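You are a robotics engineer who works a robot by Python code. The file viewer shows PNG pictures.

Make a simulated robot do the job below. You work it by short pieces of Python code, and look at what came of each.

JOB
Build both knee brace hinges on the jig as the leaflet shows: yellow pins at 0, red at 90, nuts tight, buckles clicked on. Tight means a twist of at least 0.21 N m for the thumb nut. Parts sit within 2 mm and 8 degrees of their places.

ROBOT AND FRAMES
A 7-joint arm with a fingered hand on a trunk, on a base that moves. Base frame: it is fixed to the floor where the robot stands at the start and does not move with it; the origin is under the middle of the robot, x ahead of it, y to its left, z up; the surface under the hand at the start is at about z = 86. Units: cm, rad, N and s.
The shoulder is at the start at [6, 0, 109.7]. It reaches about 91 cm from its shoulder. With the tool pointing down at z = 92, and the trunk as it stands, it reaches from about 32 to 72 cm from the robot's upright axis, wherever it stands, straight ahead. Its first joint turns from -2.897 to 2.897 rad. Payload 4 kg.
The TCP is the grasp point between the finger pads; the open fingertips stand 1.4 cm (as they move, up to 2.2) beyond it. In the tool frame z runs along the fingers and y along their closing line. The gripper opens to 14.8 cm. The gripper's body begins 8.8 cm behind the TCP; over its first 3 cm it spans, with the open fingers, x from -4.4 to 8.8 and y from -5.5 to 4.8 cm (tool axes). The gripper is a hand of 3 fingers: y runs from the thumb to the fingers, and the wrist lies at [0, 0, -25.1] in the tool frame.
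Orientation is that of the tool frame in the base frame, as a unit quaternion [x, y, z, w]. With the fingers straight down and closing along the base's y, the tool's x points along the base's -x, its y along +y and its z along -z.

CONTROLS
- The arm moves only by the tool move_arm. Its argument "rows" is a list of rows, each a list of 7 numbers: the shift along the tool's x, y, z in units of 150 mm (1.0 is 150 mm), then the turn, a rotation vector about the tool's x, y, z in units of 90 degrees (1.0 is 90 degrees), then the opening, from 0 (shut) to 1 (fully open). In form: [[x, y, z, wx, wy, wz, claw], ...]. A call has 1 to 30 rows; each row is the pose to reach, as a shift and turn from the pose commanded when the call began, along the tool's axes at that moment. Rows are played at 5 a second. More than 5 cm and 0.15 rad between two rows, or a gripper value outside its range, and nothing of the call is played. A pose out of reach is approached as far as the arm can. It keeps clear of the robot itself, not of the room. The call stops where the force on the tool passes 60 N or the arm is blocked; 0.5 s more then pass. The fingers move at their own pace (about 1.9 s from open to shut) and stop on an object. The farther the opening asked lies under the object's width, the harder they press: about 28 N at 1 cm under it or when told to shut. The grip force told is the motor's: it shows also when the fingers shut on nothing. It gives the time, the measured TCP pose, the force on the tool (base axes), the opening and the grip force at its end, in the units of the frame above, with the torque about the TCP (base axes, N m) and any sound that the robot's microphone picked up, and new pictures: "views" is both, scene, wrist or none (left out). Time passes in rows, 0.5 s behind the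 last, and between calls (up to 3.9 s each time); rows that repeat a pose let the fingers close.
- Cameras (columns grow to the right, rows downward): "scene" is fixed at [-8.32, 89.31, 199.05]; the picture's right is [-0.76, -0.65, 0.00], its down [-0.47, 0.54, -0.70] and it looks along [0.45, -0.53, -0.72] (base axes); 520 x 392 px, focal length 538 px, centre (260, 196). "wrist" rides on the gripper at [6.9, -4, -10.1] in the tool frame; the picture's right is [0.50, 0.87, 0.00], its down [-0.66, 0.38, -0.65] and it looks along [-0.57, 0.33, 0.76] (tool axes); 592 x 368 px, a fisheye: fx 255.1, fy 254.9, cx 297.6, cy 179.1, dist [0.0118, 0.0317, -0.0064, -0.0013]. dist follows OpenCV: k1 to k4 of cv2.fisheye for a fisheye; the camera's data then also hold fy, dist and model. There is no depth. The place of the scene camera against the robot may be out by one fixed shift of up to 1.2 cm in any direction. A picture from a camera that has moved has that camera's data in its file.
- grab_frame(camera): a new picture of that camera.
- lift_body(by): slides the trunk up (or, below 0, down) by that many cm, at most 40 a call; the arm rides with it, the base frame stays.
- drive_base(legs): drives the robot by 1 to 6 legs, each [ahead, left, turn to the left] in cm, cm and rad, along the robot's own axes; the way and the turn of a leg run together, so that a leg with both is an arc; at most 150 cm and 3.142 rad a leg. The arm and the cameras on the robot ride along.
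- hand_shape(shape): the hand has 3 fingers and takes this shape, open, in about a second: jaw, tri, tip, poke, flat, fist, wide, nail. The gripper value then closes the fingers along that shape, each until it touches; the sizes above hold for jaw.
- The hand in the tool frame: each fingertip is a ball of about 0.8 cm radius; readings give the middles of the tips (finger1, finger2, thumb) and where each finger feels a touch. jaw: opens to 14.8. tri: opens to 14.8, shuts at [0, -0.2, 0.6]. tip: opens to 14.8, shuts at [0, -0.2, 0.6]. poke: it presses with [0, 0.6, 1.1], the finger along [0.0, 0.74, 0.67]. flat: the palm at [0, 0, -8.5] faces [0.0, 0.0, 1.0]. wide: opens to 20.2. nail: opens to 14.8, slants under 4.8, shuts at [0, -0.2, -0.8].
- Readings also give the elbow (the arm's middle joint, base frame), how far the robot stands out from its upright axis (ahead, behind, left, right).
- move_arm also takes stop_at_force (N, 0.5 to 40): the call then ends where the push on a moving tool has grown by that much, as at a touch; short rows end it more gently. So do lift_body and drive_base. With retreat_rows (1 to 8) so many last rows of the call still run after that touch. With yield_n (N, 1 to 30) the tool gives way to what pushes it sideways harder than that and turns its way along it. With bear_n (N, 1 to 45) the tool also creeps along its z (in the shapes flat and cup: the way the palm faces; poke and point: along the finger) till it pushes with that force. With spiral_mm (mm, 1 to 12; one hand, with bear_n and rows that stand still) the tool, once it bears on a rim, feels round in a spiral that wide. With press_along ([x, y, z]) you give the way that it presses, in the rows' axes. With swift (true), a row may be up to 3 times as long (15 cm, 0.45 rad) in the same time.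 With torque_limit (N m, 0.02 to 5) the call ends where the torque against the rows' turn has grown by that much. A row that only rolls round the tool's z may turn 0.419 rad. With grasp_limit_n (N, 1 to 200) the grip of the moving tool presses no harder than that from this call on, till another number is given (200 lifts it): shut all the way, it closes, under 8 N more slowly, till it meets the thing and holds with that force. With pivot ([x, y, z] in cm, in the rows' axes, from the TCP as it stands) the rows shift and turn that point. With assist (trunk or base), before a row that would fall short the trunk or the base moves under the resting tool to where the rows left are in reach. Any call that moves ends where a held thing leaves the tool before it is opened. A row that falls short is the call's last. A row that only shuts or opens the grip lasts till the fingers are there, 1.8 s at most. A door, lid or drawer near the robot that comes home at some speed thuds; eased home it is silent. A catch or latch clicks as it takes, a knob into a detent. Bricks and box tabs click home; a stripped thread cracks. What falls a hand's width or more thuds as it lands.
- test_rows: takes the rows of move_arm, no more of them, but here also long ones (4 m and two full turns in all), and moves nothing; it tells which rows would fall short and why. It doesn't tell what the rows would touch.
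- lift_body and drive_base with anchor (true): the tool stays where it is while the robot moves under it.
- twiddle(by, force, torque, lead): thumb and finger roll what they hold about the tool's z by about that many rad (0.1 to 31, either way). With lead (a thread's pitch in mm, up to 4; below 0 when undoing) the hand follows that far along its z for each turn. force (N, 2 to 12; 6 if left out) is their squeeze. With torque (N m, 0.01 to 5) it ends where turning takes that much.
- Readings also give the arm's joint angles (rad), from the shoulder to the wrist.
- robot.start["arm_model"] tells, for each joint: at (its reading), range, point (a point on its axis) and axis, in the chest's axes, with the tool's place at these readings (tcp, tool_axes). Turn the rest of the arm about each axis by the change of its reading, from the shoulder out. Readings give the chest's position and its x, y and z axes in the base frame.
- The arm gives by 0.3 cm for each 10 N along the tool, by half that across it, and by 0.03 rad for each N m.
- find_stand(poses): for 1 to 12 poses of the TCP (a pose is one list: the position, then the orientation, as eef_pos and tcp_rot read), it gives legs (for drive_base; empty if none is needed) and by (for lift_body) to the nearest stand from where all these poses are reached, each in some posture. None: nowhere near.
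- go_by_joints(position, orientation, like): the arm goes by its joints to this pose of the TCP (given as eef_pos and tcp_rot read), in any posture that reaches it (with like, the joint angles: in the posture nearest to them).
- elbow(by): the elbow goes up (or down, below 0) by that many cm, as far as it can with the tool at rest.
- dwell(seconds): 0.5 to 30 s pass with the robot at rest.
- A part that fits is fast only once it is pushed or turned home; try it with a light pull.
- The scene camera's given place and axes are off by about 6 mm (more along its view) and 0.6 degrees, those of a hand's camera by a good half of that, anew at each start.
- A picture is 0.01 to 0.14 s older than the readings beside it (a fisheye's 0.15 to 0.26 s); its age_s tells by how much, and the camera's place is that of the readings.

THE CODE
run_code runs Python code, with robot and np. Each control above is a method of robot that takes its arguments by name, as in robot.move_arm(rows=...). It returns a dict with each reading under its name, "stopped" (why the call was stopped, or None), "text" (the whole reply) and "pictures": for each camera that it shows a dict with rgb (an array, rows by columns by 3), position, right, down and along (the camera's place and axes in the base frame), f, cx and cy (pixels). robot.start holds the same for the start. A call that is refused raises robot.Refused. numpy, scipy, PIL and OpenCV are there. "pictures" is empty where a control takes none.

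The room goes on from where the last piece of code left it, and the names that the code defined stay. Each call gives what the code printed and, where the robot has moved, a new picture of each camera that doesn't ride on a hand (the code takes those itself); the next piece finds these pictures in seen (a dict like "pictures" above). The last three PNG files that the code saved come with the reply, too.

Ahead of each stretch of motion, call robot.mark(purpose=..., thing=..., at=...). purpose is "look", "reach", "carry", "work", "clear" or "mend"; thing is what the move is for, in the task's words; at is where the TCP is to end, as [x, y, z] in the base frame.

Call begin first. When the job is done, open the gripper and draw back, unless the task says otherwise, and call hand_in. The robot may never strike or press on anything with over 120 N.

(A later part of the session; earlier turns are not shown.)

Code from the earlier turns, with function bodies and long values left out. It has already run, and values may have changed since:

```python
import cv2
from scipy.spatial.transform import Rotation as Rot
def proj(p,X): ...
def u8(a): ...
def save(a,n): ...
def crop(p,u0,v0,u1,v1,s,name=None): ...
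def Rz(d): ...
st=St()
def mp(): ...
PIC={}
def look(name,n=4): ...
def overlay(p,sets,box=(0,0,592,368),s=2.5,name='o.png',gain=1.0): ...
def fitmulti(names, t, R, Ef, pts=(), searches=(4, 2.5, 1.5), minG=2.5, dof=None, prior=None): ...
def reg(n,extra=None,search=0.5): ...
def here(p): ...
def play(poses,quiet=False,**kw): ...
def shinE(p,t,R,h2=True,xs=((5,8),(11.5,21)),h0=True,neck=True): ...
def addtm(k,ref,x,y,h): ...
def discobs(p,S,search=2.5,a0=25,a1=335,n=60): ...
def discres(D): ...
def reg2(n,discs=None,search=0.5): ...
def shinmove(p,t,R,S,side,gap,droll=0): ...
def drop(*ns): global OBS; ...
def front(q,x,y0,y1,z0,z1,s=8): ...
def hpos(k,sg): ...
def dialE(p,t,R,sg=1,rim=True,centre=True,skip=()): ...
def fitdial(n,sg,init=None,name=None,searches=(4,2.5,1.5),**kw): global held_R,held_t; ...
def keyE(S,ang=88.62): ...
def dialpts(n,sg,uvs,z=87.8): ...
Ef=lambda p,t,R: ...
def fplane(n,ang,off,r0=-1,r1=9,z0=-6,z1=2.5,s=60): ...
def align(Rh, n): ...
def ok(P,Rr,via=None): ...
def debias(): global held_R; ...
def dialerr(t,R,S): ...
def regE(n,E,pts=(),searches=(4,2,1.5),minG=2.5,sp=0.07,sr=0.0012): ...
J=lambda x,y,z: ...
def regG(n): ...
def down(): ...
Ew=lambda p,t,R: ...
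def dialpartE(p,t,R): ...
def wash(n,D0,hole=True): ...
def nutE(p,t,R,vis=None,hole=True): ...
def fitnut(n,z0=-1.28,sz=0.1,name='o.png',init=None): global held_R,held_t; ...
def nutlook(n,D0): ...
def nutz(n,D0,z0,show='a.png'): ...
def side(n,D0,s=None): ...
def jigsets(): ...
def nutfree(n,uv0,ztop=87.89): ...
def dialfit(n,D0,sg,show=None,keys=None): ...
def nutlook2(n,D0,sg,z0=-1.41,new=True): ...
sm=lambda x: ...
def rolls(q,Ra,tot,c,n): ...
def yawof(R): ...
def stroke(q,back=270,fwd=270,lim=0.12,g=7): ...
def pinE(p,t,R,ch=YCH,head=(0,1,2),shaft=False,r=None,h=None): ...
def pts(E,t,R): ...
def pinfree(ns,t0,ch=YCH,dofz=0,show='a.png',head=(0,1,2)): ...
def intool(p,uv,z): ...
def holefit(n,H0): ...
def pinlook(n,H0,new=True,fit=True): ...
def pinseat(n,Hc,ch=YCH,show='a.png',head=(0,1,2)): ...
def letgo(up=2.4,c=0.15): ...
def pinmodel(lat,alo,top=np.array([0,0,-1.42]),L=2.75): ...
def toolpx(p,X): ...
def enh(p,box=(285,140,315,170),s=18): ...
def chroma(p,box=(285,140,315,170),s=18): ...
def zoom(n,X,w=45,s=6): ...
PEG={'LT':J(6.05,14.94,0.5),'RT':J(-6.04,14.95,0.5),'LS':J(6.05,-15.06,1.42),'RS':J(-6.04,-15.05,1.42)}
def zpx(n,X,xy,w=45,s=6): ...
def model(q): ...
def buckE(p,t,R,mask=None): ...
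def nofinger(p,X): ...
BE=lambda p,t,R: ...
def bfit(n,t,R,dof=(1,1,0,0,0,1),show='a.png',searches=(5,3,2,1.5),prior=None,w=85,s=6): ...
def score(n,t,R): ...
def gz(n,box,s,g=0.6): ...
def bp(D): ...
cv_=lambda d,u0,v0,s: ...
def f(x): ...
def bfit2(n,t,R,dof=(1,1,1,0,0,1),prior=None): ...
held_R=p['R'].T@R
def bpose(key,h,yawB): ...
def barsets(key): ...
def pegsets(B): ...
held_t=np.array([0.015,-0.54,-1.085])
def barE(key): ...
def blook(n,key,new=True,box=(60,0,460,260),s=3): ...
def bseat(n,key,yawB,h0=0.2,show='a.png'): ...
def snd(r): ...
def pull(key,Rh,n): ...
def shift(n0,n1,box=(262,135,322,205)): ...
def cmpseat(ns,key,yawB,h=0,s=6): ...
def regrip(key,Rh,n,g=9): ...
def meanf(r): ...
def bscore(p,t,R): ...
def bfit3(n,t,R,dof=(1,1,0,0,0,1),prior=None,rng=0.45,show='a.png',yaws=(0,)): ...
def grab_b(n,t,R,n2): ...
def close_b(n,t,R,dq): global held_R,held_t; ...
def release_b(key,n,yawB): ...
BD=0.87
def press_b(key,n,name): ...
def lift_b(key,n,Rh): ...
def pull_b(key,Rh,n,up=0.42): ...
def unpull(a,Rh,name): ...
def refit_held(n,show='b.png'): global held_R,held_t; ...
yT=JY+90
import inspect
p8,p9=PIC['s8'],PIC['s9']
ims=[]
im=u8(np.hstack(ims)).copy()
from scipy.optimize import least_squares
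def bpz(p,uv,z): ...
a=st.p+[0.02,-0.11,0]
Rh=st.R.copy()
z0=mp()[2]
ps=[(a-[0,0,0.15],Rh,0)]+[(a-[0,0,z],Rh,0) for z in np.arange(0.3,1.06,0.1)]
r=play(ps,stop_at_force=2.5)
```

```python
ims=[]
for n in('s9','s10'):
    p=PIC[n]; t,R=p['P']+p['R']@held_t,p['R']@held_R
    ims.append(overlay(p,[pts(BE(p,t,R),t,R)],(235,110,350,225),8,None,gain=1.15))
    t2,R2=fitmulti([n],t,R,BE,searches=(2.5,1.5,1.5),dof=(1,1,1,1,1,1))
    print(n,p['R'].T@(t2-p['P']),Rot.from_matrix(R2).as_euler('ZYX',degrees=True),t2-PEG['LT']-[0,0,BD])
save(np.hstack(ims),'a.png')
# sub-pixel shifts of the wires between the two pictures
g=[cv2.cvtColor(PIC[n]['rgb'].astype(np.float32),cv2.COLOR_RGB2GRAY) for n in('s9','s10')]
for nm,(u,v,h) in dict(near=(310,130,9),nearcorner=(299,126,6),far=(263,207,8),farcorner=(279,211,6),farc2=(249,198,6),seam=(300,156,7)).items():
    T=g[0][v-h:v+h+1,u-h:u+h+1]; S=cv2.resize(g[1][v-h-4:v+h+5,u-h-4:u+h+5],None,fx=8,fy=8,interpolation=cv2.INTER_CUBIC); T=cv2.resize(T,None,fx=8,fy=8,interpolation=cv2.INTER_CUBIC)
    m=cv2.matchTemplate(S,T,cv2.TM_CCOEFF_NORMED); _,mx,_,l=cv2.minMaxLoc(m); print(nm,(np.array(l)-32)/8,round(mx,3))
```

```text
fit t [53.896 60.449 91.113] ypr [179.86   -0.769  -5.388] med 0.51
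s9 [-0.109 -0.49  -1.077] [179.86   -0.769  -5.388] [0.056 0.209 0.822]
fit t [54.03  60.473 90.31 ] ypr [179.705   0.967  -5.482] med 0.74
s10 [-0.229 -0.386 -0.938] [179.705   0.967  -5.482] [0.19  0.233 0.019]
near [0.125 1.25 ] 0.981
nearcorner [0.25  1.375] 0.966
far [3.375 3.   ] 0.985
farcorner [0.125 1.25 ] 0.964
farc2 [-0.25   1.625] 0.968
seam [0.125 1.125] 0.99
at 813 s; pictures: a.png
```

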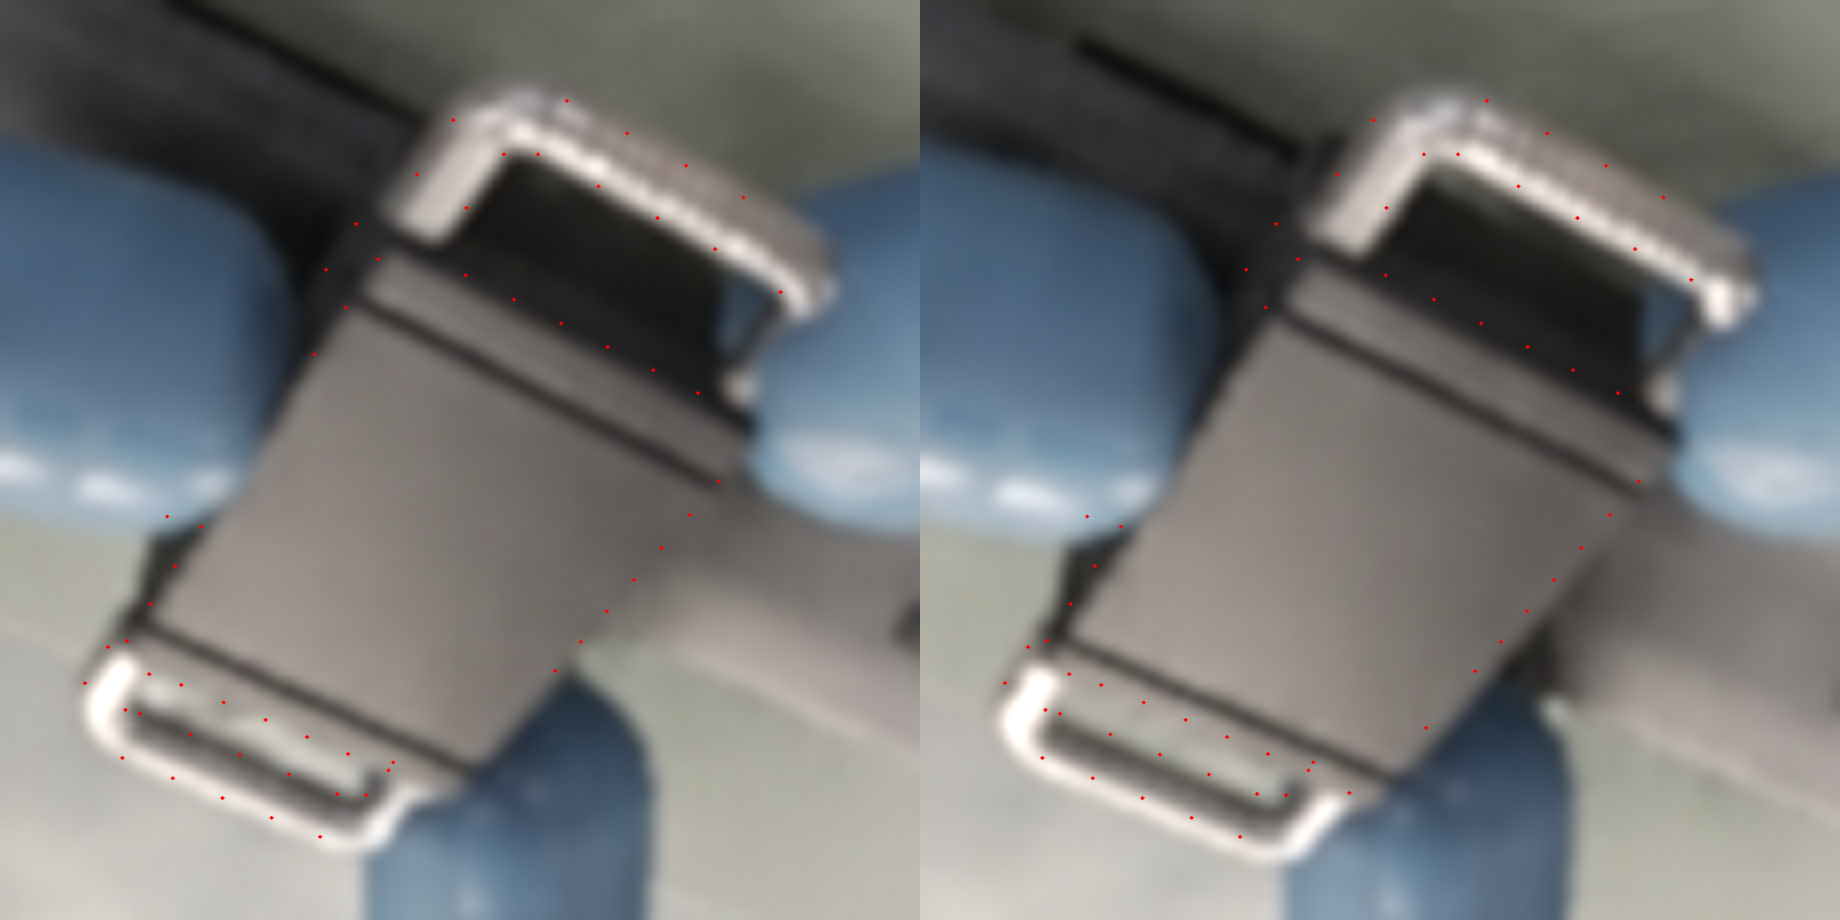

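```python
robot.mark(purpose='reach',thing='top of the left thigh buckle',at=[float(x) for x in PEG['LT']+[0,0,2.05]])
p=release_b('LT','s11',yT)
cmpseat(('s11',),'LT',yT,s=8)
t,R=bfit3('s11',PEG['LT']+[0,0,BD+0.2],Rz(yT),rng=0.15,show='b.png'); print(t-PEG['LT'])
```

```text
clock: 814.9 | eef_pos: [53.97, 59.96, 91.33] | tcp_rot: [0.001, 1.0, 0.0, 0.001] | wrist_force: [-0.4, 0.6, 0.6] | wrist_torque: [0.0, -0.03, -0.01] | grip_width: 3.73 | gripper_force: 0.1 | fingertips: [[2.14, 1.33, -0.81], [-2.23, 1.3, -0.94], [0.0, -2.64, -0.79]] | joint angles: [-0.737, 1.176, 0.34, 0.634, -0.323, 1.367, -0.625] | joints allow a turn about the tool's z of: [3.84, -2.443] | robot x, y, heading: [4.85, 11.6, 0.005]
[]
reg s11 0 [0.051 0.043 0.022] [ 0.045 -0.004 -0.015] sd [0.012 0.03  0.053] med 0.14 cmd-act [-0.236  0.169  0.104]
{'jH': 0.12, 'jG': 0.06, 'jT': 0.06}
[54.076 60.071 91.367]
s11 t [54.001 60.27  90.491] ypr [178.505   0.      0.   ] score 0.84 in tool [0.077 0.201 0.875]
[0.161 0.03  1.07 ]
at 815 s; pictures: scene, a.png, b.png
```

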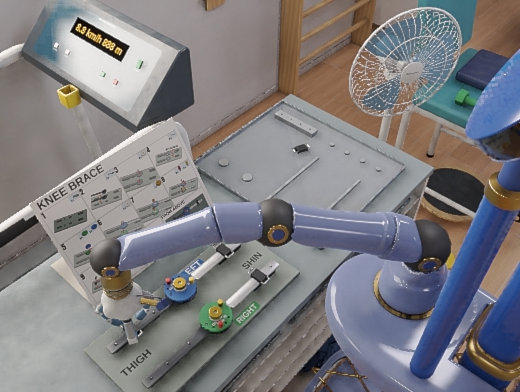

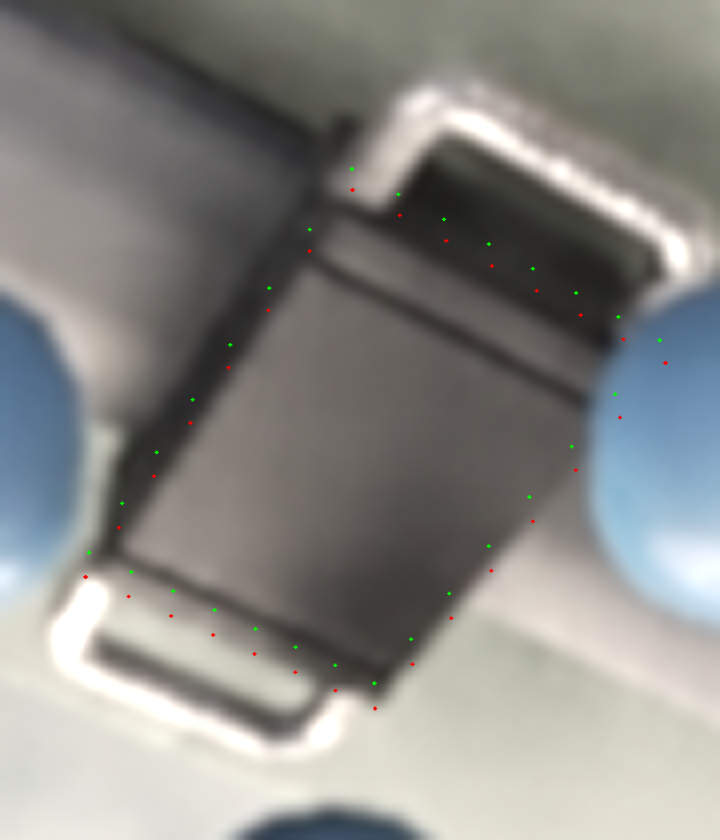

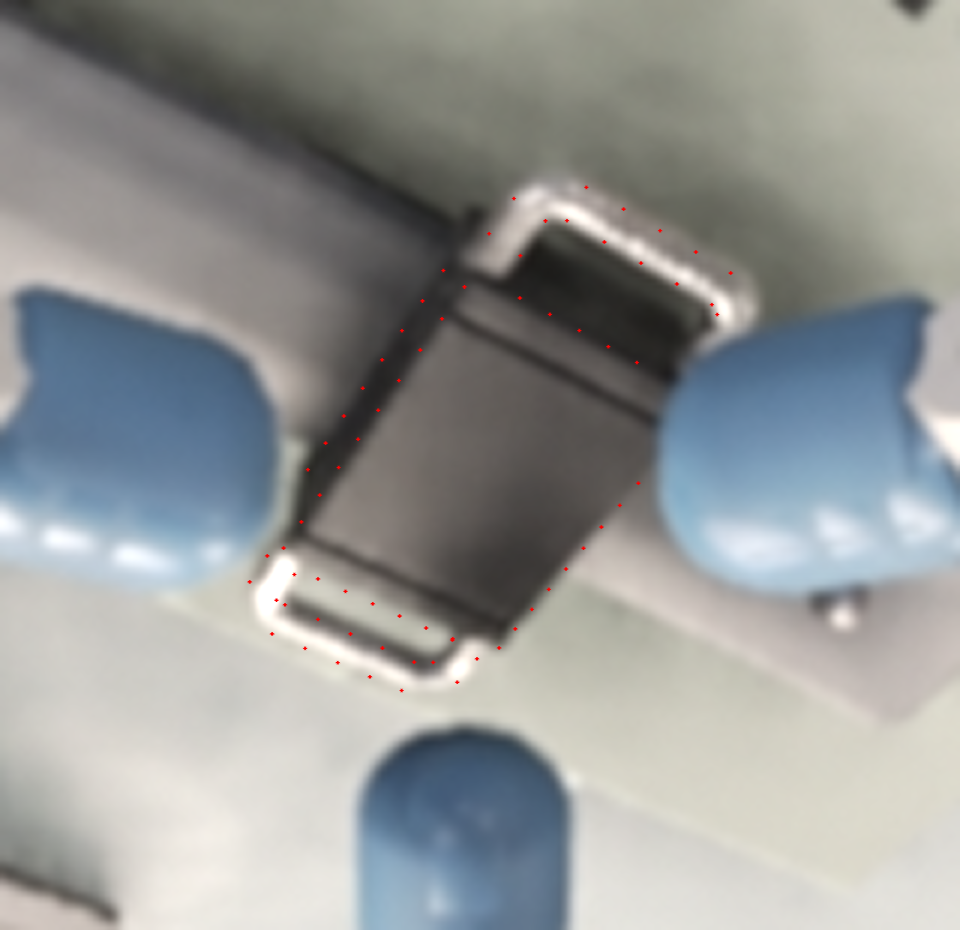

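```python
Rh=st.R.copy()
r=press_b('LT','s11','left thigh buckle')
robot.mark(purpose='reach',thing='left thigh buckle, for a light pull',at=[float(x) for x in PEG['LT']+[0,0.58,0.06]])
p=lift_b('LT','s12',Rh)
cmpseat(('s11','s12'),'LT',yT,s=8)
```

```text
clock: 817.5 | eef_pos: [53.62, 60.27, 90.45] | tcp_rot: [0.001, 1.0, 0.002, 0.003] | wrist_force: [-1.6, 2.0, 19.5] | wrist_torque: [0.07, 0.05, 0.01] | grip_width: 0.01 | gripper_force: 28.2 | fingertips: [[0.5, 0.36, -0.97], [-0.5, 0.3, -0.9], [0.02, -0.69, -0.96]] | joint angles: [-0.738, 1.182, 0.339, 0.656, -0.323, 1.332, -0.616] | joints allow a turn about the tool's z of: [3.84, -2.443] | robot x, y, heading: [4.85, 11.6, 0.005] | heard: snap
['heard: snap']
clock: 819.1 | eef_pos: [53.94, 60.68, 91.1] | tcp_rot: [0.002, 1.0, -0.002, 0.001] | wrist_force: [0.1, -0.5, 0.0] | wrist_torque: [-0.03, 0.01, 0.03] | grip_width: 4.55 | gripper_force: 0.0 | fingertips: [[2.35, 1.38, -0.84], [-2.47, 1.35, -0.85], [0.0, -2.76, -0.74]] | joint angles: [-0.754, 1.206, 0.337, 0.579, -0.321, 1.386, -0.627] | joints allow a turn about the tool's z of: [3.84, -2.443] | robot x, y, heading: [4.85, 11.6, 0.005]
[]
reg s12 0 [ 0.095 -0.075 -0.054] [-0.102 -0.087  0.143] sd [0.013 0.033 0.062] med 0.19 cmd-act [-0.116  0.243  0.112]
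{'jH': 0.16, 'jG': 0.08, 'jT': 0.15}
[53.975 60.577 91.056]
at 819 s; pictures: scene, a.png
```

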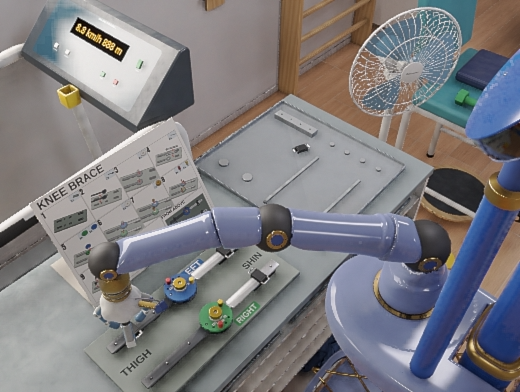

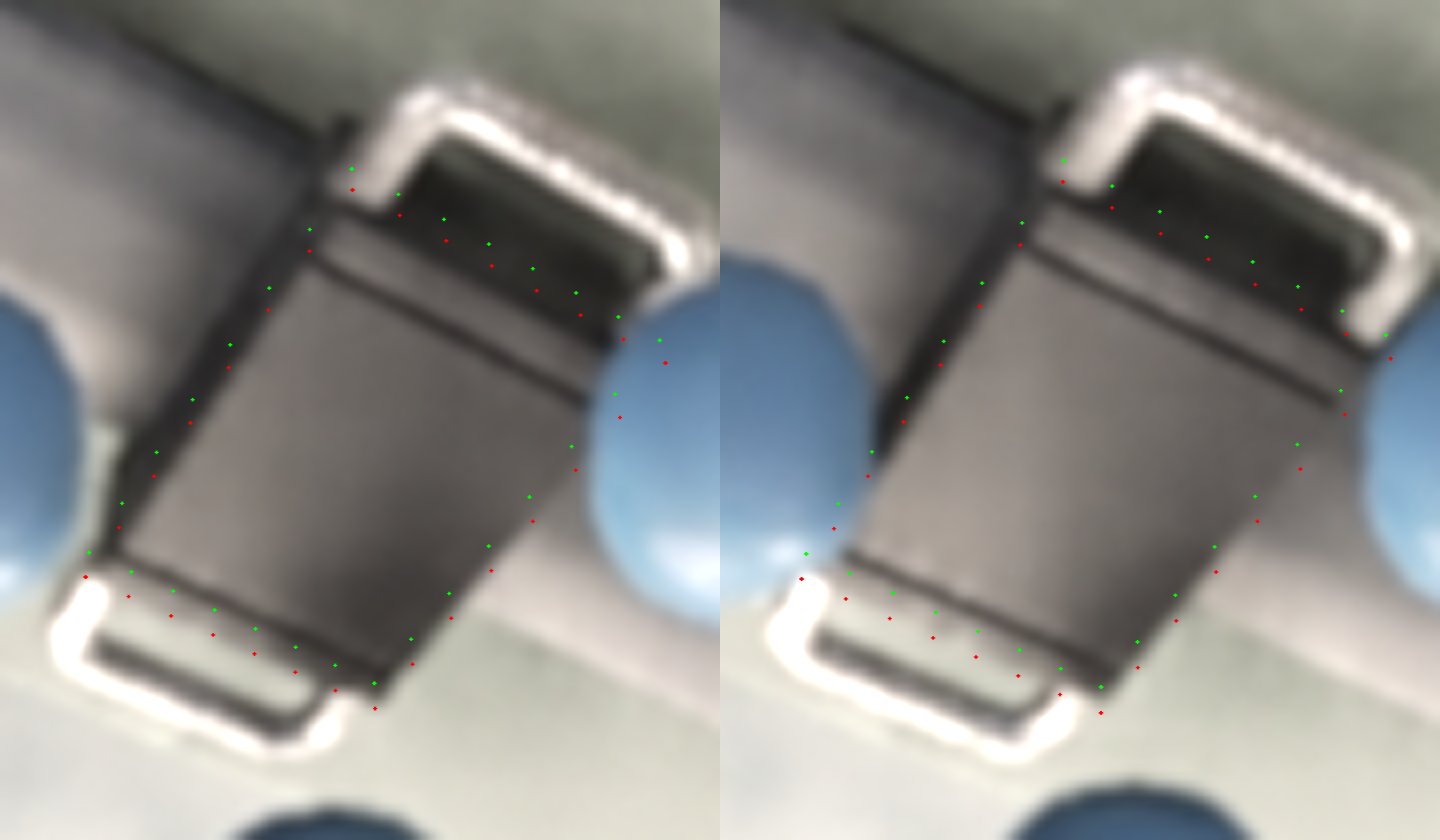

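```python
robot.mark(purpose='work',thing='light pull on the left thigh buckle',at=[float(x) for x in PEG['LT']+[0,0.58,0.45]])
a,r=pull_b('LT',Rh,'s12')
```

```text
clock: 820.3 | eef_pos: [53.94, 60.8, 89.55] | tcp_rot: [0.002, 1.0, -0.002, 0.001] | wrist_force: [-0.6, -0.1, -1.5] | wrist_torque: [-0.01, -0.01, -0.03] | grip_width: 4.04 | gripper_force: 0.1 | fingertips: [[2.49, 1.48, -0.77], [-2.47, 1.35, -0.85], [-0.07, -2.83, -0.71]] | joint angles: [-0.761, 1.236, 0.333, 0.569, -0.323, 1.367, -0.623] | joints allow a turn about the tool's z of: [3.84, -2.443] | robot x, y, heading: [4.85, 11.6, 0.005]
clock: 822.3 | eef_pos: [53.93, 60.78, 89.57] | tcp_rot: [0.001, 1.0, -0.001, 0.001] | wrist_force: [-1.3, -0.8, 0.5] | mean force: [-0.5, -0.3, 0.17] | wrist_torque: [0.02, -0.09, 0.03] | grip_width: 3.14 | gripper_force: 6.5 | fingertips: [[1.9, 1.17, -0.96], [-1.69, 1.18, -0.87], [0.09, -2.53, -0.78]] | touch: [[1.72, 0.51, -0.56], [-1.55, 0.43, -0.55], [0.05, -1.9, -0.79]] | joint angles: [-0.759, 1.234, 0.333, 0.574, -0.323, 1.363, -0.623] | joints allow a turn about the tool's z of: [3.84, -2.443] | robot x, y, heading: [4.85, 11.6, 0.005]
[]
clock: 823.9 | eef_pos: [53.87, 60.83, 90.04] | tcp_rot: [0.002, 1.0, -0.001, 0.001] | wrist_force: [-0.1, 0.0, -0.7] | mean force: [-0.22, -0.18, -0.26] | wrist_torque: [0.0, 0.01, -0.03] | grip_width: 3.13 | gripper_force: 6.5 | fingertips: [[1.9, 1.17, -0.96], [-1.79, 1.12, -0.9], [0.09, -2.53, -0.78]] | touch: [[1.78, 0.5, -0.66], [-1.9, 0.42, -0.67], [-0.15, -1.9, -0.83]] | joint angles: [-0.761, 1.23, 0.333, 0.567, -0.323, 1.374, -0.623] | joints allow a turn about the tool's z of: [3.84, -2.443] | robot x, y, heading: [4.86, 11.6, 0.005] | heard: pop
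pull -0.26 rose 0.4700000000000131 ['heard: pop']
at 824 s; pictures: scene, a.png
```

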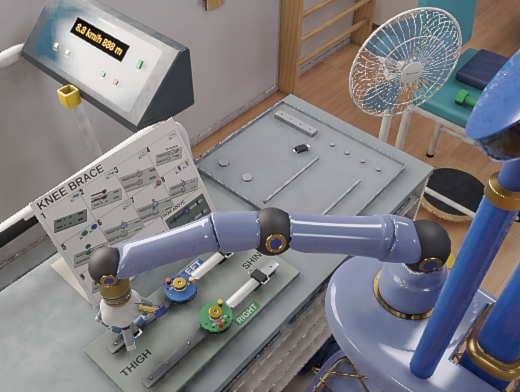

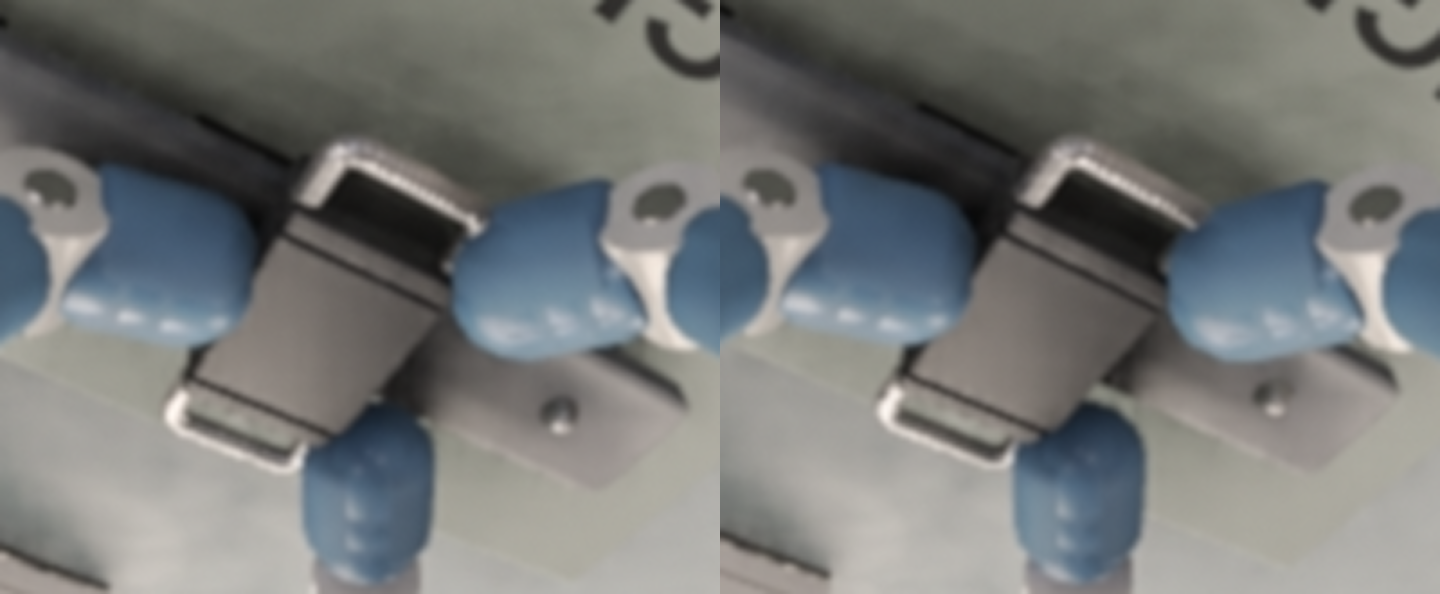

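```python
robot.mark(purpose='mend',thing='left thigh buckle, lifted clear and set on its peg again',at=[float(x) for x in PEG['LT']+[0,0.58,0.25]])
r=play([(a+[0,0,z],Rh,0) for z in (0.65,0.9,1.05)]); print(snd(r))
p=look('s13'); reg('s13')
# the buckle's place in the fingers: it sat on the peg when it was gripped
reg('s12a'); q=PIC['s12a']; print('grip P',q['P'],'cmd-act',q['cp']-q['P'])
t0=PEG['LT']+[0,0,BD+0.08]
t,R=bfit3('s12a',t0,Rz(yT),rng=0.15,show='b.png'); print(t-PEG['LT'])
held_t=q['R'].T@(t-q['P']); held_R=q['R'].T@R
d,tb=blook('s13','LT',new=False); print(st.p-p['P'], held_t)
```

```text
clock: 825.0 | eef_pos: [53.86, 60.85, 90.5] | tcp_rot: [0.002, 1.0, -0.002, 0.001] | wrist_force: [0.9, -0.8, 0.3] | wrist_torque: [0.02, 0.02, 0.0] | grip_width: 3.14 | gripper_force: 6.6 | fingertips: [[1.9, 1.17, -0.96], [-1.79, 1.12, -0.9], [0.09, -2.53, -0.78]] | touch: [[1.72, 0.53, -0.68], [-1.86, 0.4, -0.73], [-0.16, -1.9, -0.85]] | joint angles: [-0.761, 1.225, 0.333, 0.557, -0.321, 1.389, -0.627] | joints allow a turn about the tool's z of: [3.84, -2.443] | robot x, y, heading: [4.85, 11.6, 0.005]
[]
reg s13 0 [ 0.069  0.021 -0.007] [-0.024 -0.035  0.04 ] sd [0.012 0.026 0.048] med 0.14 cmd-act [-0.168  0.181  0.111]
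{'jH': 0.19, 'jG': 0.08, 'jT': 0.08}
reg s12a 0 [ 0.036  0.011 -0.043] [-0.093 -0.055  0.082] sd [0.012 0.028 0.051] med 0.16 cmd-act [-0.17   0.163  0.132]
{'jH': 0.22, 'jG': 0.06, 'jT': 0.18}
grip P [53.912 60.9   89.461] cmd-act [-0.17   0.163  0.132]
s12a t [54.031 60.325 90.371] ypr [179.846   0.      0.   ] score 1.01 in tool [-0.123 -0.577 -0.909]
[0.191 0.085 0.95 ]
fit t [53.937 60.24  89.421] ypr [-2.282  0.     0.   ] med 0.35
move [-0.19  -0.068 -1.152] bar dx 0.0970651426266329 yaw buckle [179.788  -0.041   0.081] P [53.91  60.882 90.532]
[-0.168  0.181  0.111] [-0.123 -0.577 -0.909]
at 825 s; pictures: scene, b.png, a.png
```

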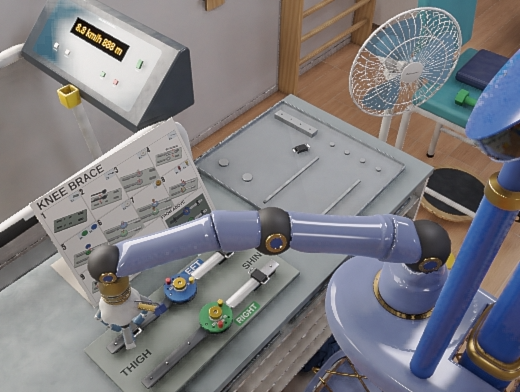

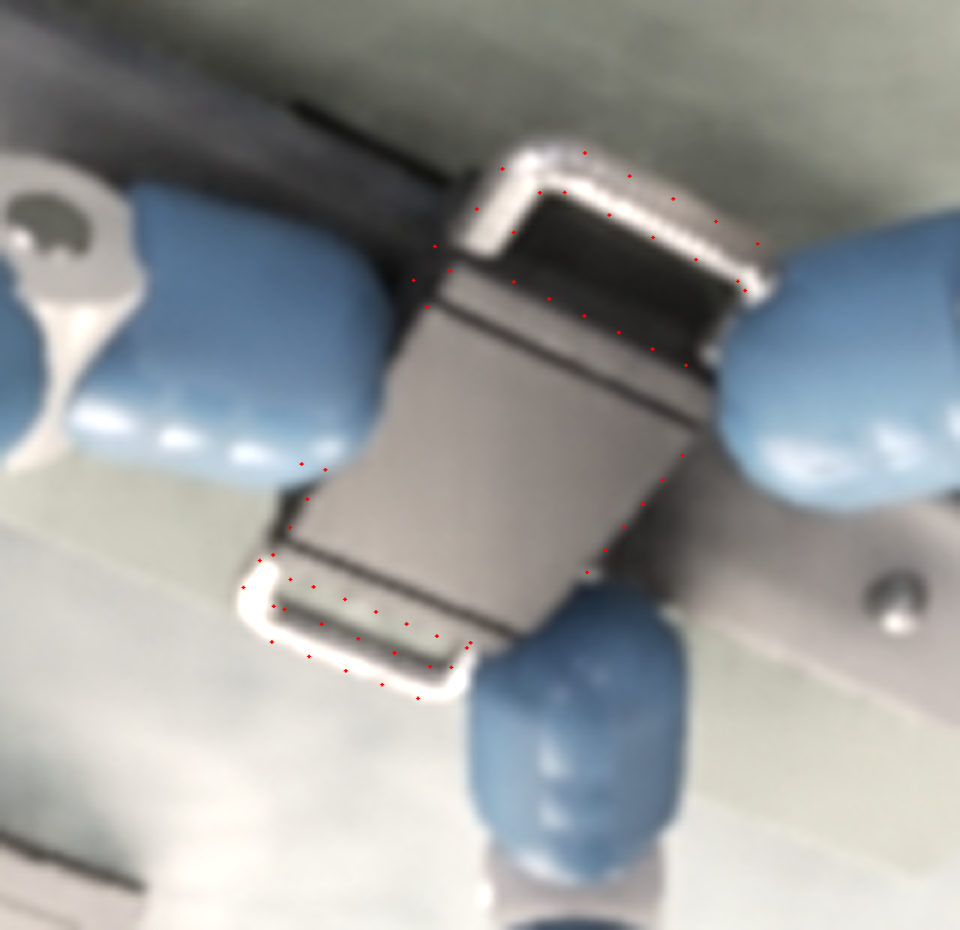

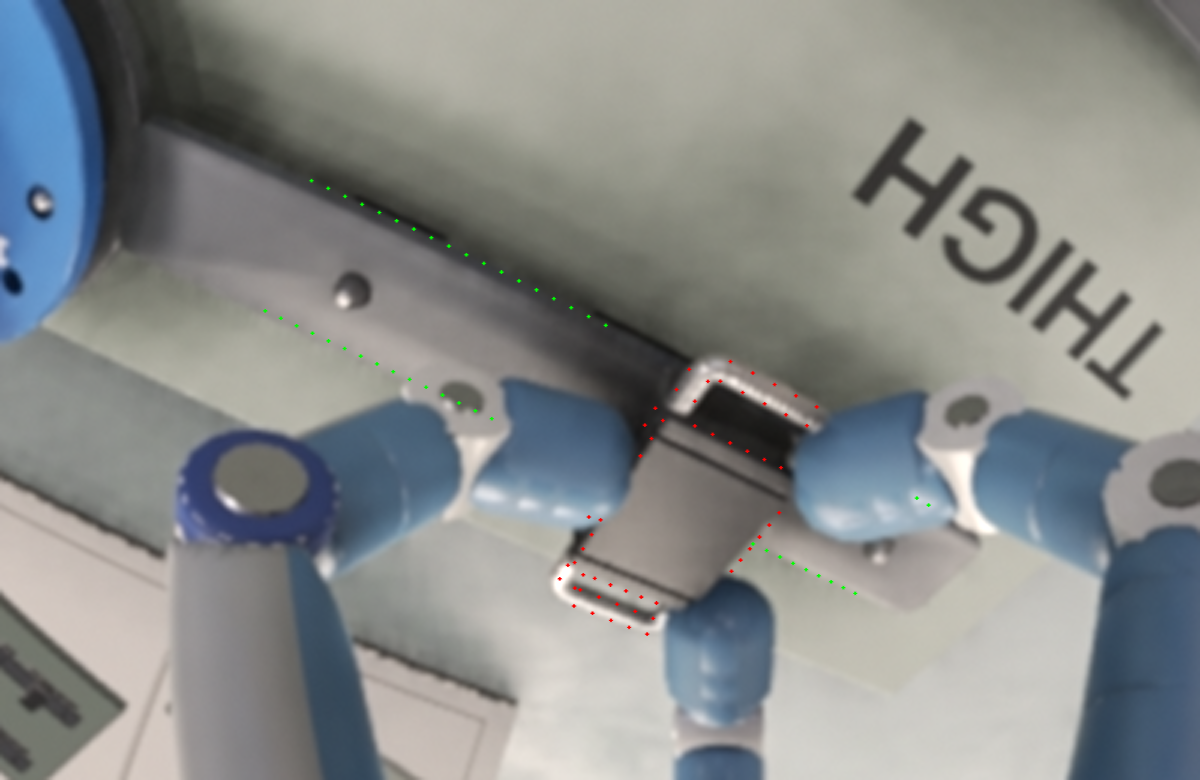

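```python
def shifts(n0,n1,Q):
    g=[cv2.cvtColor(PIC[n]['rgb'].astype(np.float32),cv2.COLOR_RGB2GRAY) for n in(n0,n1)]
    for nm,(u,v,h) in Q.items():
        T=g[0][v-h:v+h+1,u-h:u+h+1]; S=cv2.resize(g[1][v-h-5:v+h+6,u-h-5:u+h+6],None,fx=8,fy=8,interpolation=cv2.INTER_CUBIC); T=cv2.resize(T,None,fx=8,fy=8,interpolation=cv2.INTER_CUBIC)
        m=cv2.matchTemplate(S,T,cv2.TM_CCOEFF_NORMED); _,mx,_,l=cv2.minMaxLoc(m); print(nm,(np.array(l)-40)/8,round(mx,3))
shifts('s12a','s13',dict(nearcorner=(297,123,7),seamL=(283,145,6),farc=(275,207,5),farc2=(249,196,7),thumb=(245,169,7),f1=(343,174,7),f2=(297,203,7)))
ims=[]
for n in('s12a','s13'):
    p=PIC[n]; t,R=p['P']+p['R']@held_t,p['R']@held_R
    ims.append(overlay(p,[pts(BE(p,t,R),t,R)],(235,105,350,220),8,None,gain=1.15))
save(np.hstack(ims),'a.png')
for n in('s9','s10','s11','s12','s12a','s13'):
    print(n,PIC[n]['P'],PIC[n]['cp']-PIC[n]['P'])
```

```text
nearcorner [1.125 0.75 ] 0.984
seamL [0.625 0.5  ] 0.994
farc [-2.125 -0.625] 0.976
farc2 [-1.625 -0.5  ] 0.971
thumb [-0.5   -0.125] 0.982
f1 [-1.75  0.25] 0.947
f2 [-1.75 -0.75] 0.979
s9 [53.789 60.935 90.034] [-0.144  0.279  0.012]
s10 [53.804 60.857 89.37 ] [-0.139  0.247  0.12 ]
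s11 [54.076 60.071 91.367] [-0.236  0.169  0.104]
s12 [53.975 60.577 91.056] [-0.116  0.243  0.112]
s12a [53.912 60.9   89.461] [-0.17   0.163  0.132]
s13 [53.91  60.882 90.532] [-0.168  0.181  0.111]
at 825 s; pictures: a.png
```

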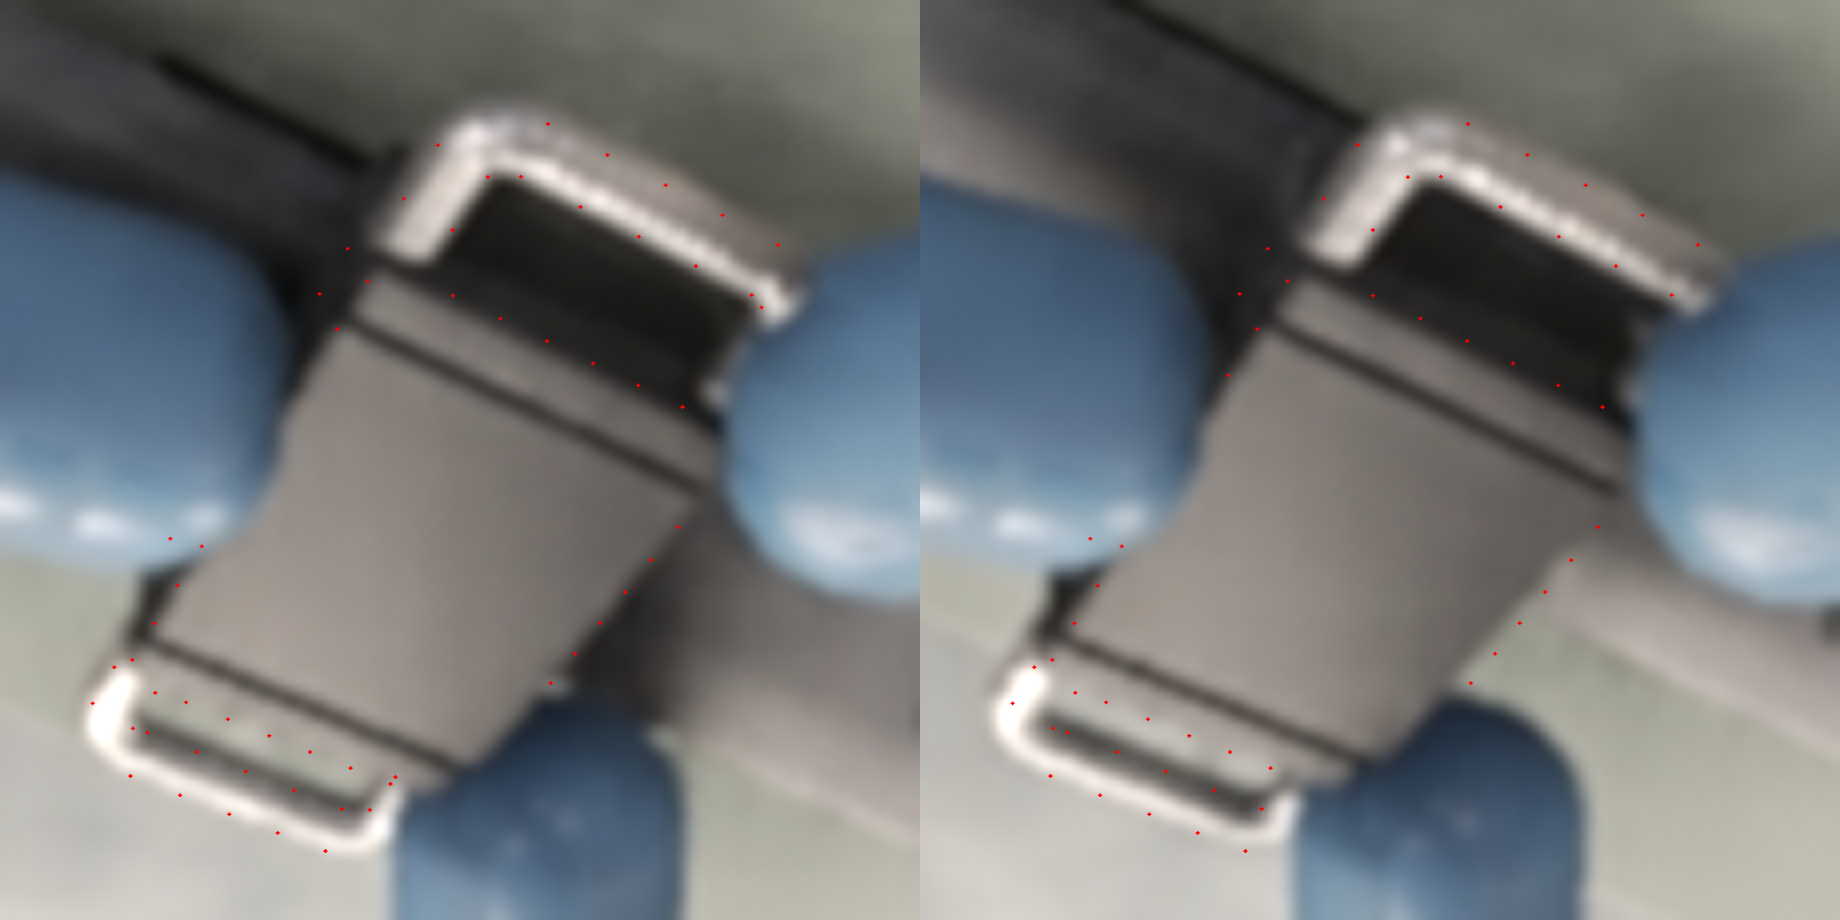

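```python
b=a+[0.01,0.02,0]; z0=mp()[2]
ps=[(b+[0,0,z],Rh,0) for z in (0.8,0.6,0.45,0.35,0.25,0.15,0.05,-0.05,-0.15)]
r=play(ps,stop_at_force=2.5); print(snd(r),'sank',z0-mp()[2])
p=look('s14'); reg('s14'); print(p['P'],PIC['s12a']['P'])
shifts('s12a','s14',dict(nearcorner=(297,123,7),seamL=(283,145,6),farc=(275,207,5),farc2=(249,196,7),thumb=(245,169,7),f1=(343,174,7),f2=(297,203,7),pin=(355,196,7),pin2=(160,105,8)))
save(np.hstack([crop(PIC[n],200,80,400,245,4.5) for n in('s12a','s14')]),'a.png')
```

```text
clock: 827.4 | eef_pos: [53.74, 60.91, 89.56] | tcp_rot: [0.002, 1.0, -0.001, 0.0] | wrist_force: [-0.3, -0.2, -1.2] | wrist_torque: [0.06, 0.01, -0.03] | grip_width: 3.13 | gripper_force: 6.9 | fingertips: [[1.9, 1.17, -0.96], [-1.79, 1.12, -0.9], [0.09, -2.53, -0.78]] | touch: [[1.75, 0.47, -0.69], [-1.72, 0.36, -0.52], [-0.03, -1.87, -0.71]] | joint angles: [-0.759, 1.232, 0.332, 0.574, -0.321, 1.365, -0.623] | joints allow a turn about the tool's z of: [3.84, -2.443] | robot x, y, heading: [4.85, 11.6, 0.005] | heard: snap | stopped in row 9: the force on the tool changed by as much as was asked; the commanded pose now lies on the row's line, as far along as the tool got
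['heard: snap'] sank 0.9399999999999977
reg s14 0 [ 0.06  -0.053 -0.048] [-0.078 -0.064  0.178] sd [0.012 0.03  0.053] med 0.22 cmd-act [-0.111  0.16   0.053]
{'jH': 0.21, 'jG': 0.09, 'jT': 0.15}
[53.863 60.923 89.507] [53.912 60.9   89.461]
nearcorner [ 1.    -0.125] 0.981
seamL [ 0.5 -0.5] 0.994
farc [-2.  -0.5] 0.988
farc2 [-1.5 -1. ] 0.984
thumb [-0.25  -0.125] 0.994
f1 [-0.5    0.625] 0.994
f2 [-1.375 -0.125] 0.989
pin [-0.75 -0.5 ] 0.989
pin2 [0.125 0.   ] 0.998
at 827 s; pictures: scene, a.png
```

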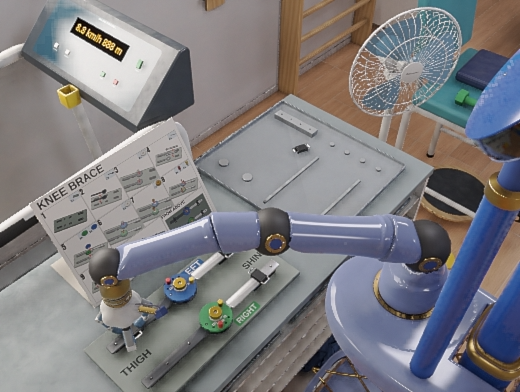

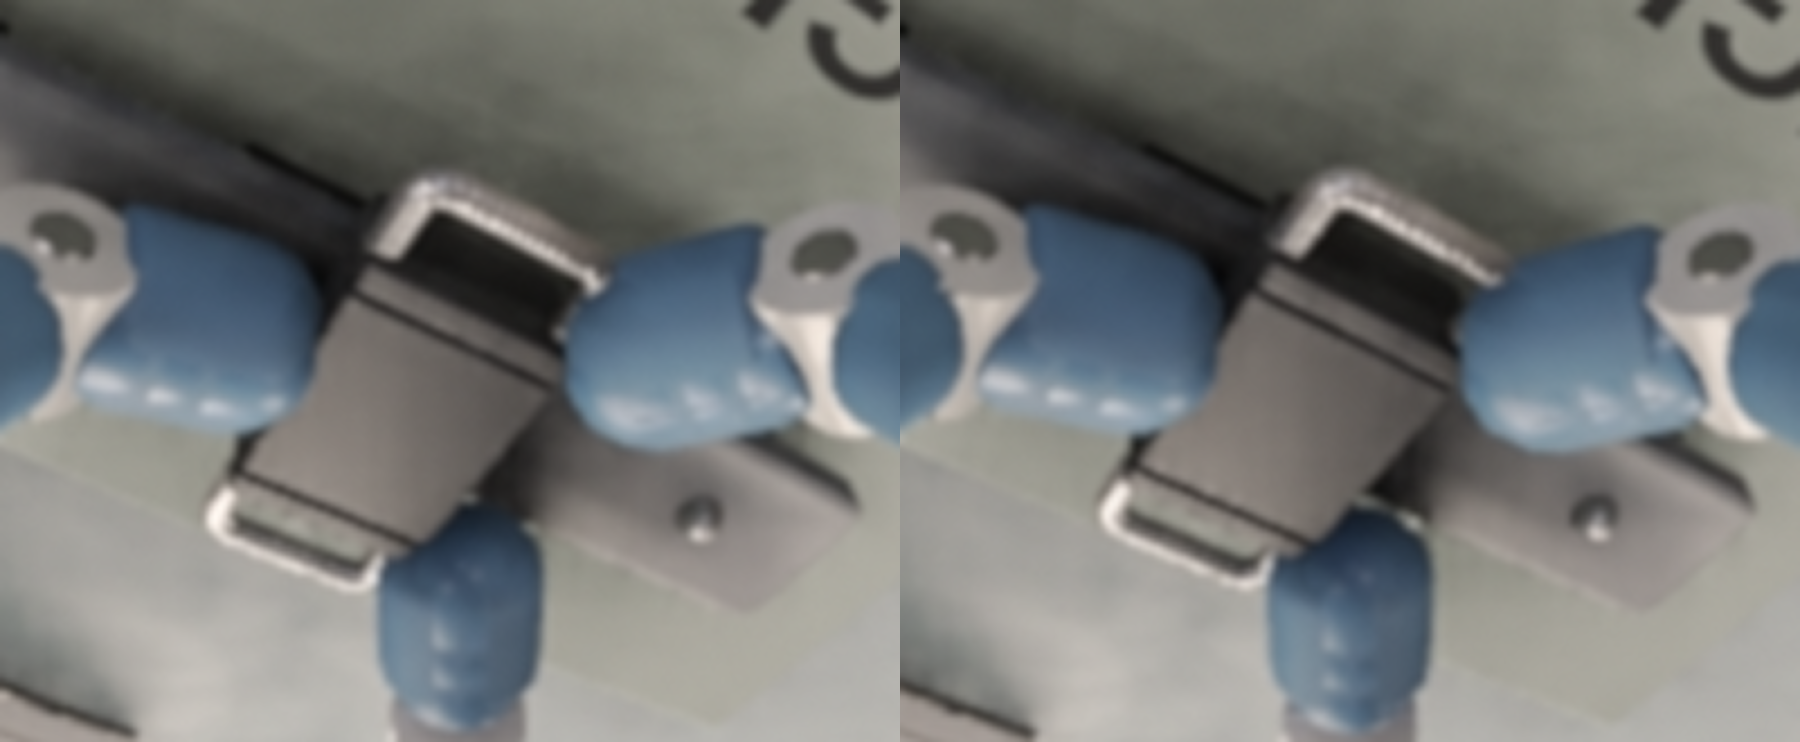

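```python
robot.mark(purpose='work',thing='light pull on the left thigh buckle',at=[float(x) for x in PEG['LT']+[0,0.58,0.45]])
a=st.p.copy(); z0=mp()[2]; print(a,b); up=0.42
r=play([(a+[0,0,z],Rh,0) for z in (up*0.25,up*0.5,up*0.75,up,up,up)]); print('pull',meanf(r),'rose',mp()[2]-z0,snd(r))
p2=look('s15'); save(np.hstack([crop(PIC[n],200,80,400,245,4.5) for n in('s14','s15')]),'a.png')
shifts('s14','s15',dict(nearcorner=(297,123,7),seamL=(283,145,6),farc=(275,207,5),farc2=(249,196,7),thumb=(245,169,7),f1=(343,174,7),f2=(297,203,7),pin=(355,196,7),barend=(388,192,6)))
```

```text
[53.752 61.083 89.56 ] [53.752 61.083 89.593]
clock: 828.6 | eef_pos: [53.82, 60.91, 89.83] | tcp_rot: [0.002, 1.0, 0.0, 0.002] | wrist_force: [-1.9, -2.0, -2.9] | mean force: [-2.05, -1.69, -3.29] | wrist_torque: [0.08, 0.03, -0.04] | grip_width: 3.08 | gripper_force: 9.2 | fingertips: [[1.88, 1.09, -0.89], [-1.78, 1.05, -0.89], [0.09, -2.53, -0.78]] | touch: [[1.78, 0.53, -0.51], [-1.73, 0.47, -0.37], [0.02, -2.0, -0.82]] | joint angles: [-0.761, 1.232, 0.332, 0.562, -0.319, 1.375, -0.625] | joints allow a turn about the tool's z of: [3.84, -2.443] | robot x, y, heading: [4.85, 11.6, 0.005]
pull -3.29 rose 0.269999999999996 []
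nearcorner [-0.5 -2. ] 0.975
seamL [-0.25 -2.25] 0.993
farc [-0.375 -2.25 ] 0.961
farc2 [-0.125 -2.125] 0.993
thumb [-0.5  -0.75] 0.995
f1 [ 0.125 -1.5  ] 0.996
f2 [-0.375 -2.   ] 0.99
pin [5.    1.375] 0.631
barend [ 0.    -1.375] 0.998
at 829 s; pictures: scene, a.png
```

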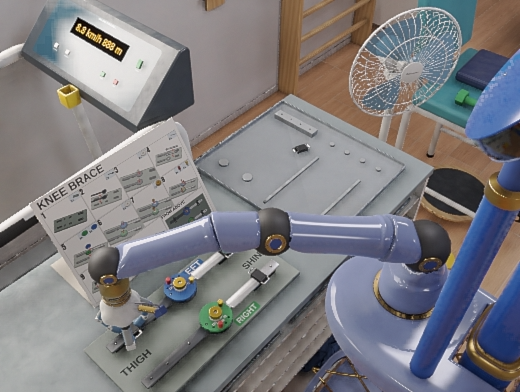

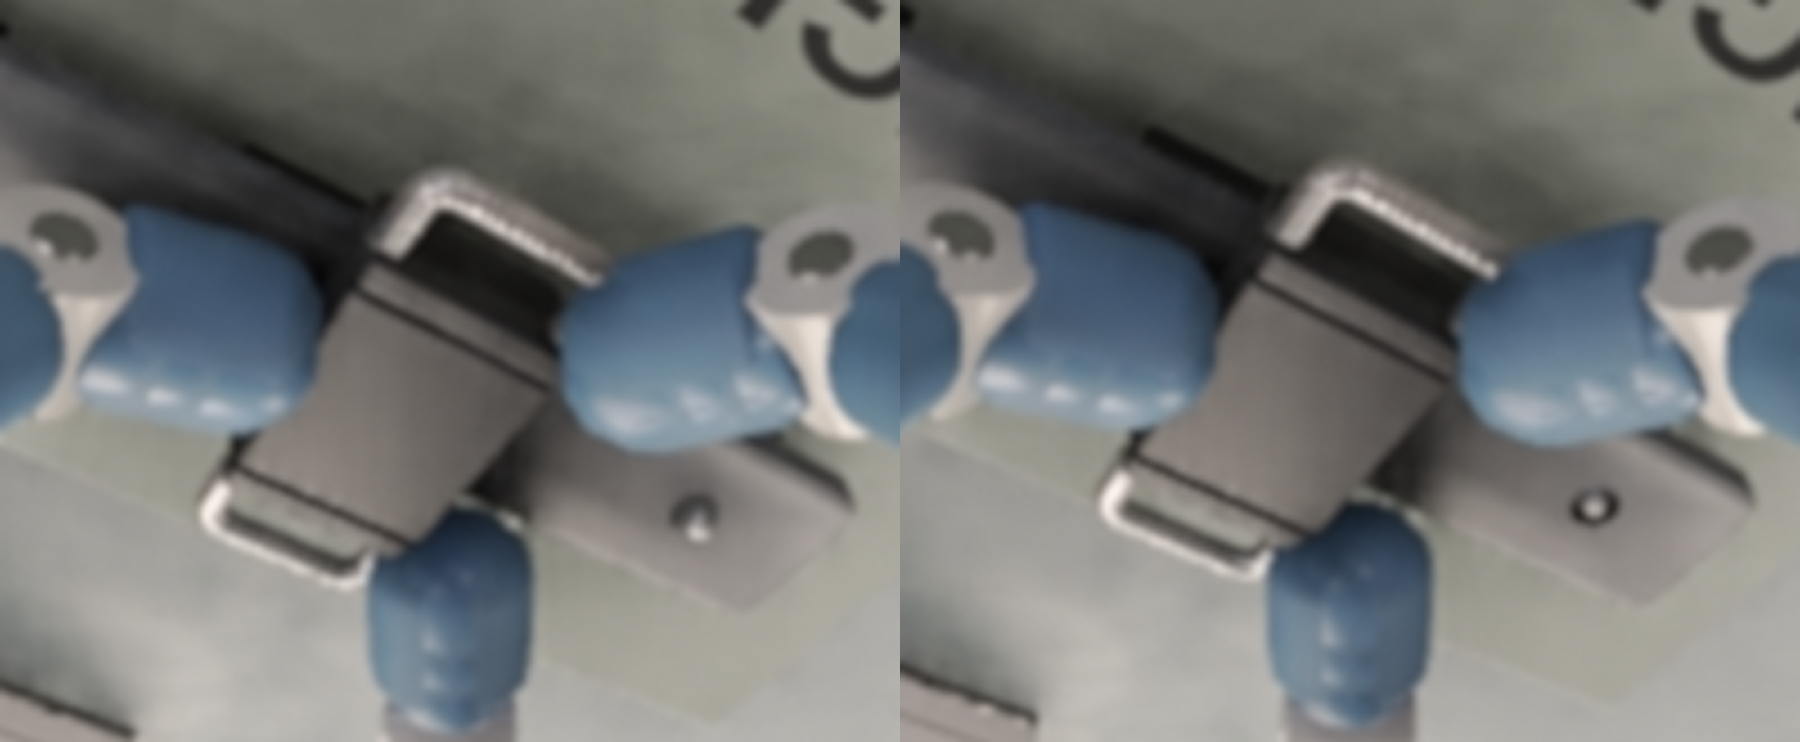

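```python
r=play([(a+[0,0,z],Rh,0) for z in (0.25,0.1,0.0,-0.06)]); print(snd(r))
robot.mark(purpose='clear',thing='left thigh buckle',at=[float(x) for x in a+[0,0,2.3]])
r=play([(a-[0,0,0.03],Rh,0.25),(a+[0,0,0.05],Rh,0.28),(a+[0,0,0.15],Rh,0.28),(a+[0,0,0.9],Rh,0.29),(a+[0,0,1.8],Rh,0.29),(a+[0,0,2.3],Rh,0.29)]); print(snd(r))
p=look('s16'); reg('s16'); print(p['P'])
cmpseat(('s11','s12','s16'),'LT',yT,s=7)
crop(p,100,20,460,260,4,'b.png')
```

```text
clock: 829.7 | eef_pos: [53.61, 61.03, 89.59] | tcp_rot: [0.002, 1.0, 0.0, 0.002] | wrist_force: [1.1, 1.1, 2.3] | wrist_torque: [0.06, -0.01, -0.02] | grip_width: 3.11 | gripper_force: 9.2 | fingertips: [[1.86, 1.11, -0.92], [-1.78, 1.05, -0.89], [0.09, -2.53, -0.78]] | touch: [[1.83, 0.46, -0.63], [-1.73, 0.41, -0.43], [0.01, -2.03, -0.75]] | joint angles: [-0.759, 1.229, 0.332, 0.579, -0.321, 1.361, -0.621] | joints allow a turn about the tool's z of: [3.84, -2.443] | robot x, y, heading: [4.86, 11.6, 0.005]
[]
clock: 832.0 | eef_pos: [53.76, 60.78, 91.92] | tcp_rot: [0.002, 1.0, -0.001, 0.002] | wrist_force: [0.1, 0.1, -0.2] | wrist_torque: [0.01, -0.02, 0.02] | grip_width: 4.15 | gripper_force: 0.0 | fingertips: [[2.51, 1.41, -0.84], [-2.49, 1.48, -0.85], [0.0, -3.02, -0.76]] | joint angles: [-0.764, 1.215, 0.332, 0.534, -0.318, 1.419, -0.63] | joints allow a turn about the tool's z of: [3.84, -2.443] | robot x, y, heading: [4.85, 11.6, 0.005]
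[]
reg s16 0 [ 0.08  -0.008 -0.271] [-0.09  -0.083  0.141] sd [0.015 0.037 0.081] med 0.13 cmd-act [-0.194  0.216  0.194]
{'jH': 0.27, 'jG': 0.08, 'jT': 0.3}
[53.946 60.867 91.666]
at 832 s; pictures: scene, a.png, b.png
```

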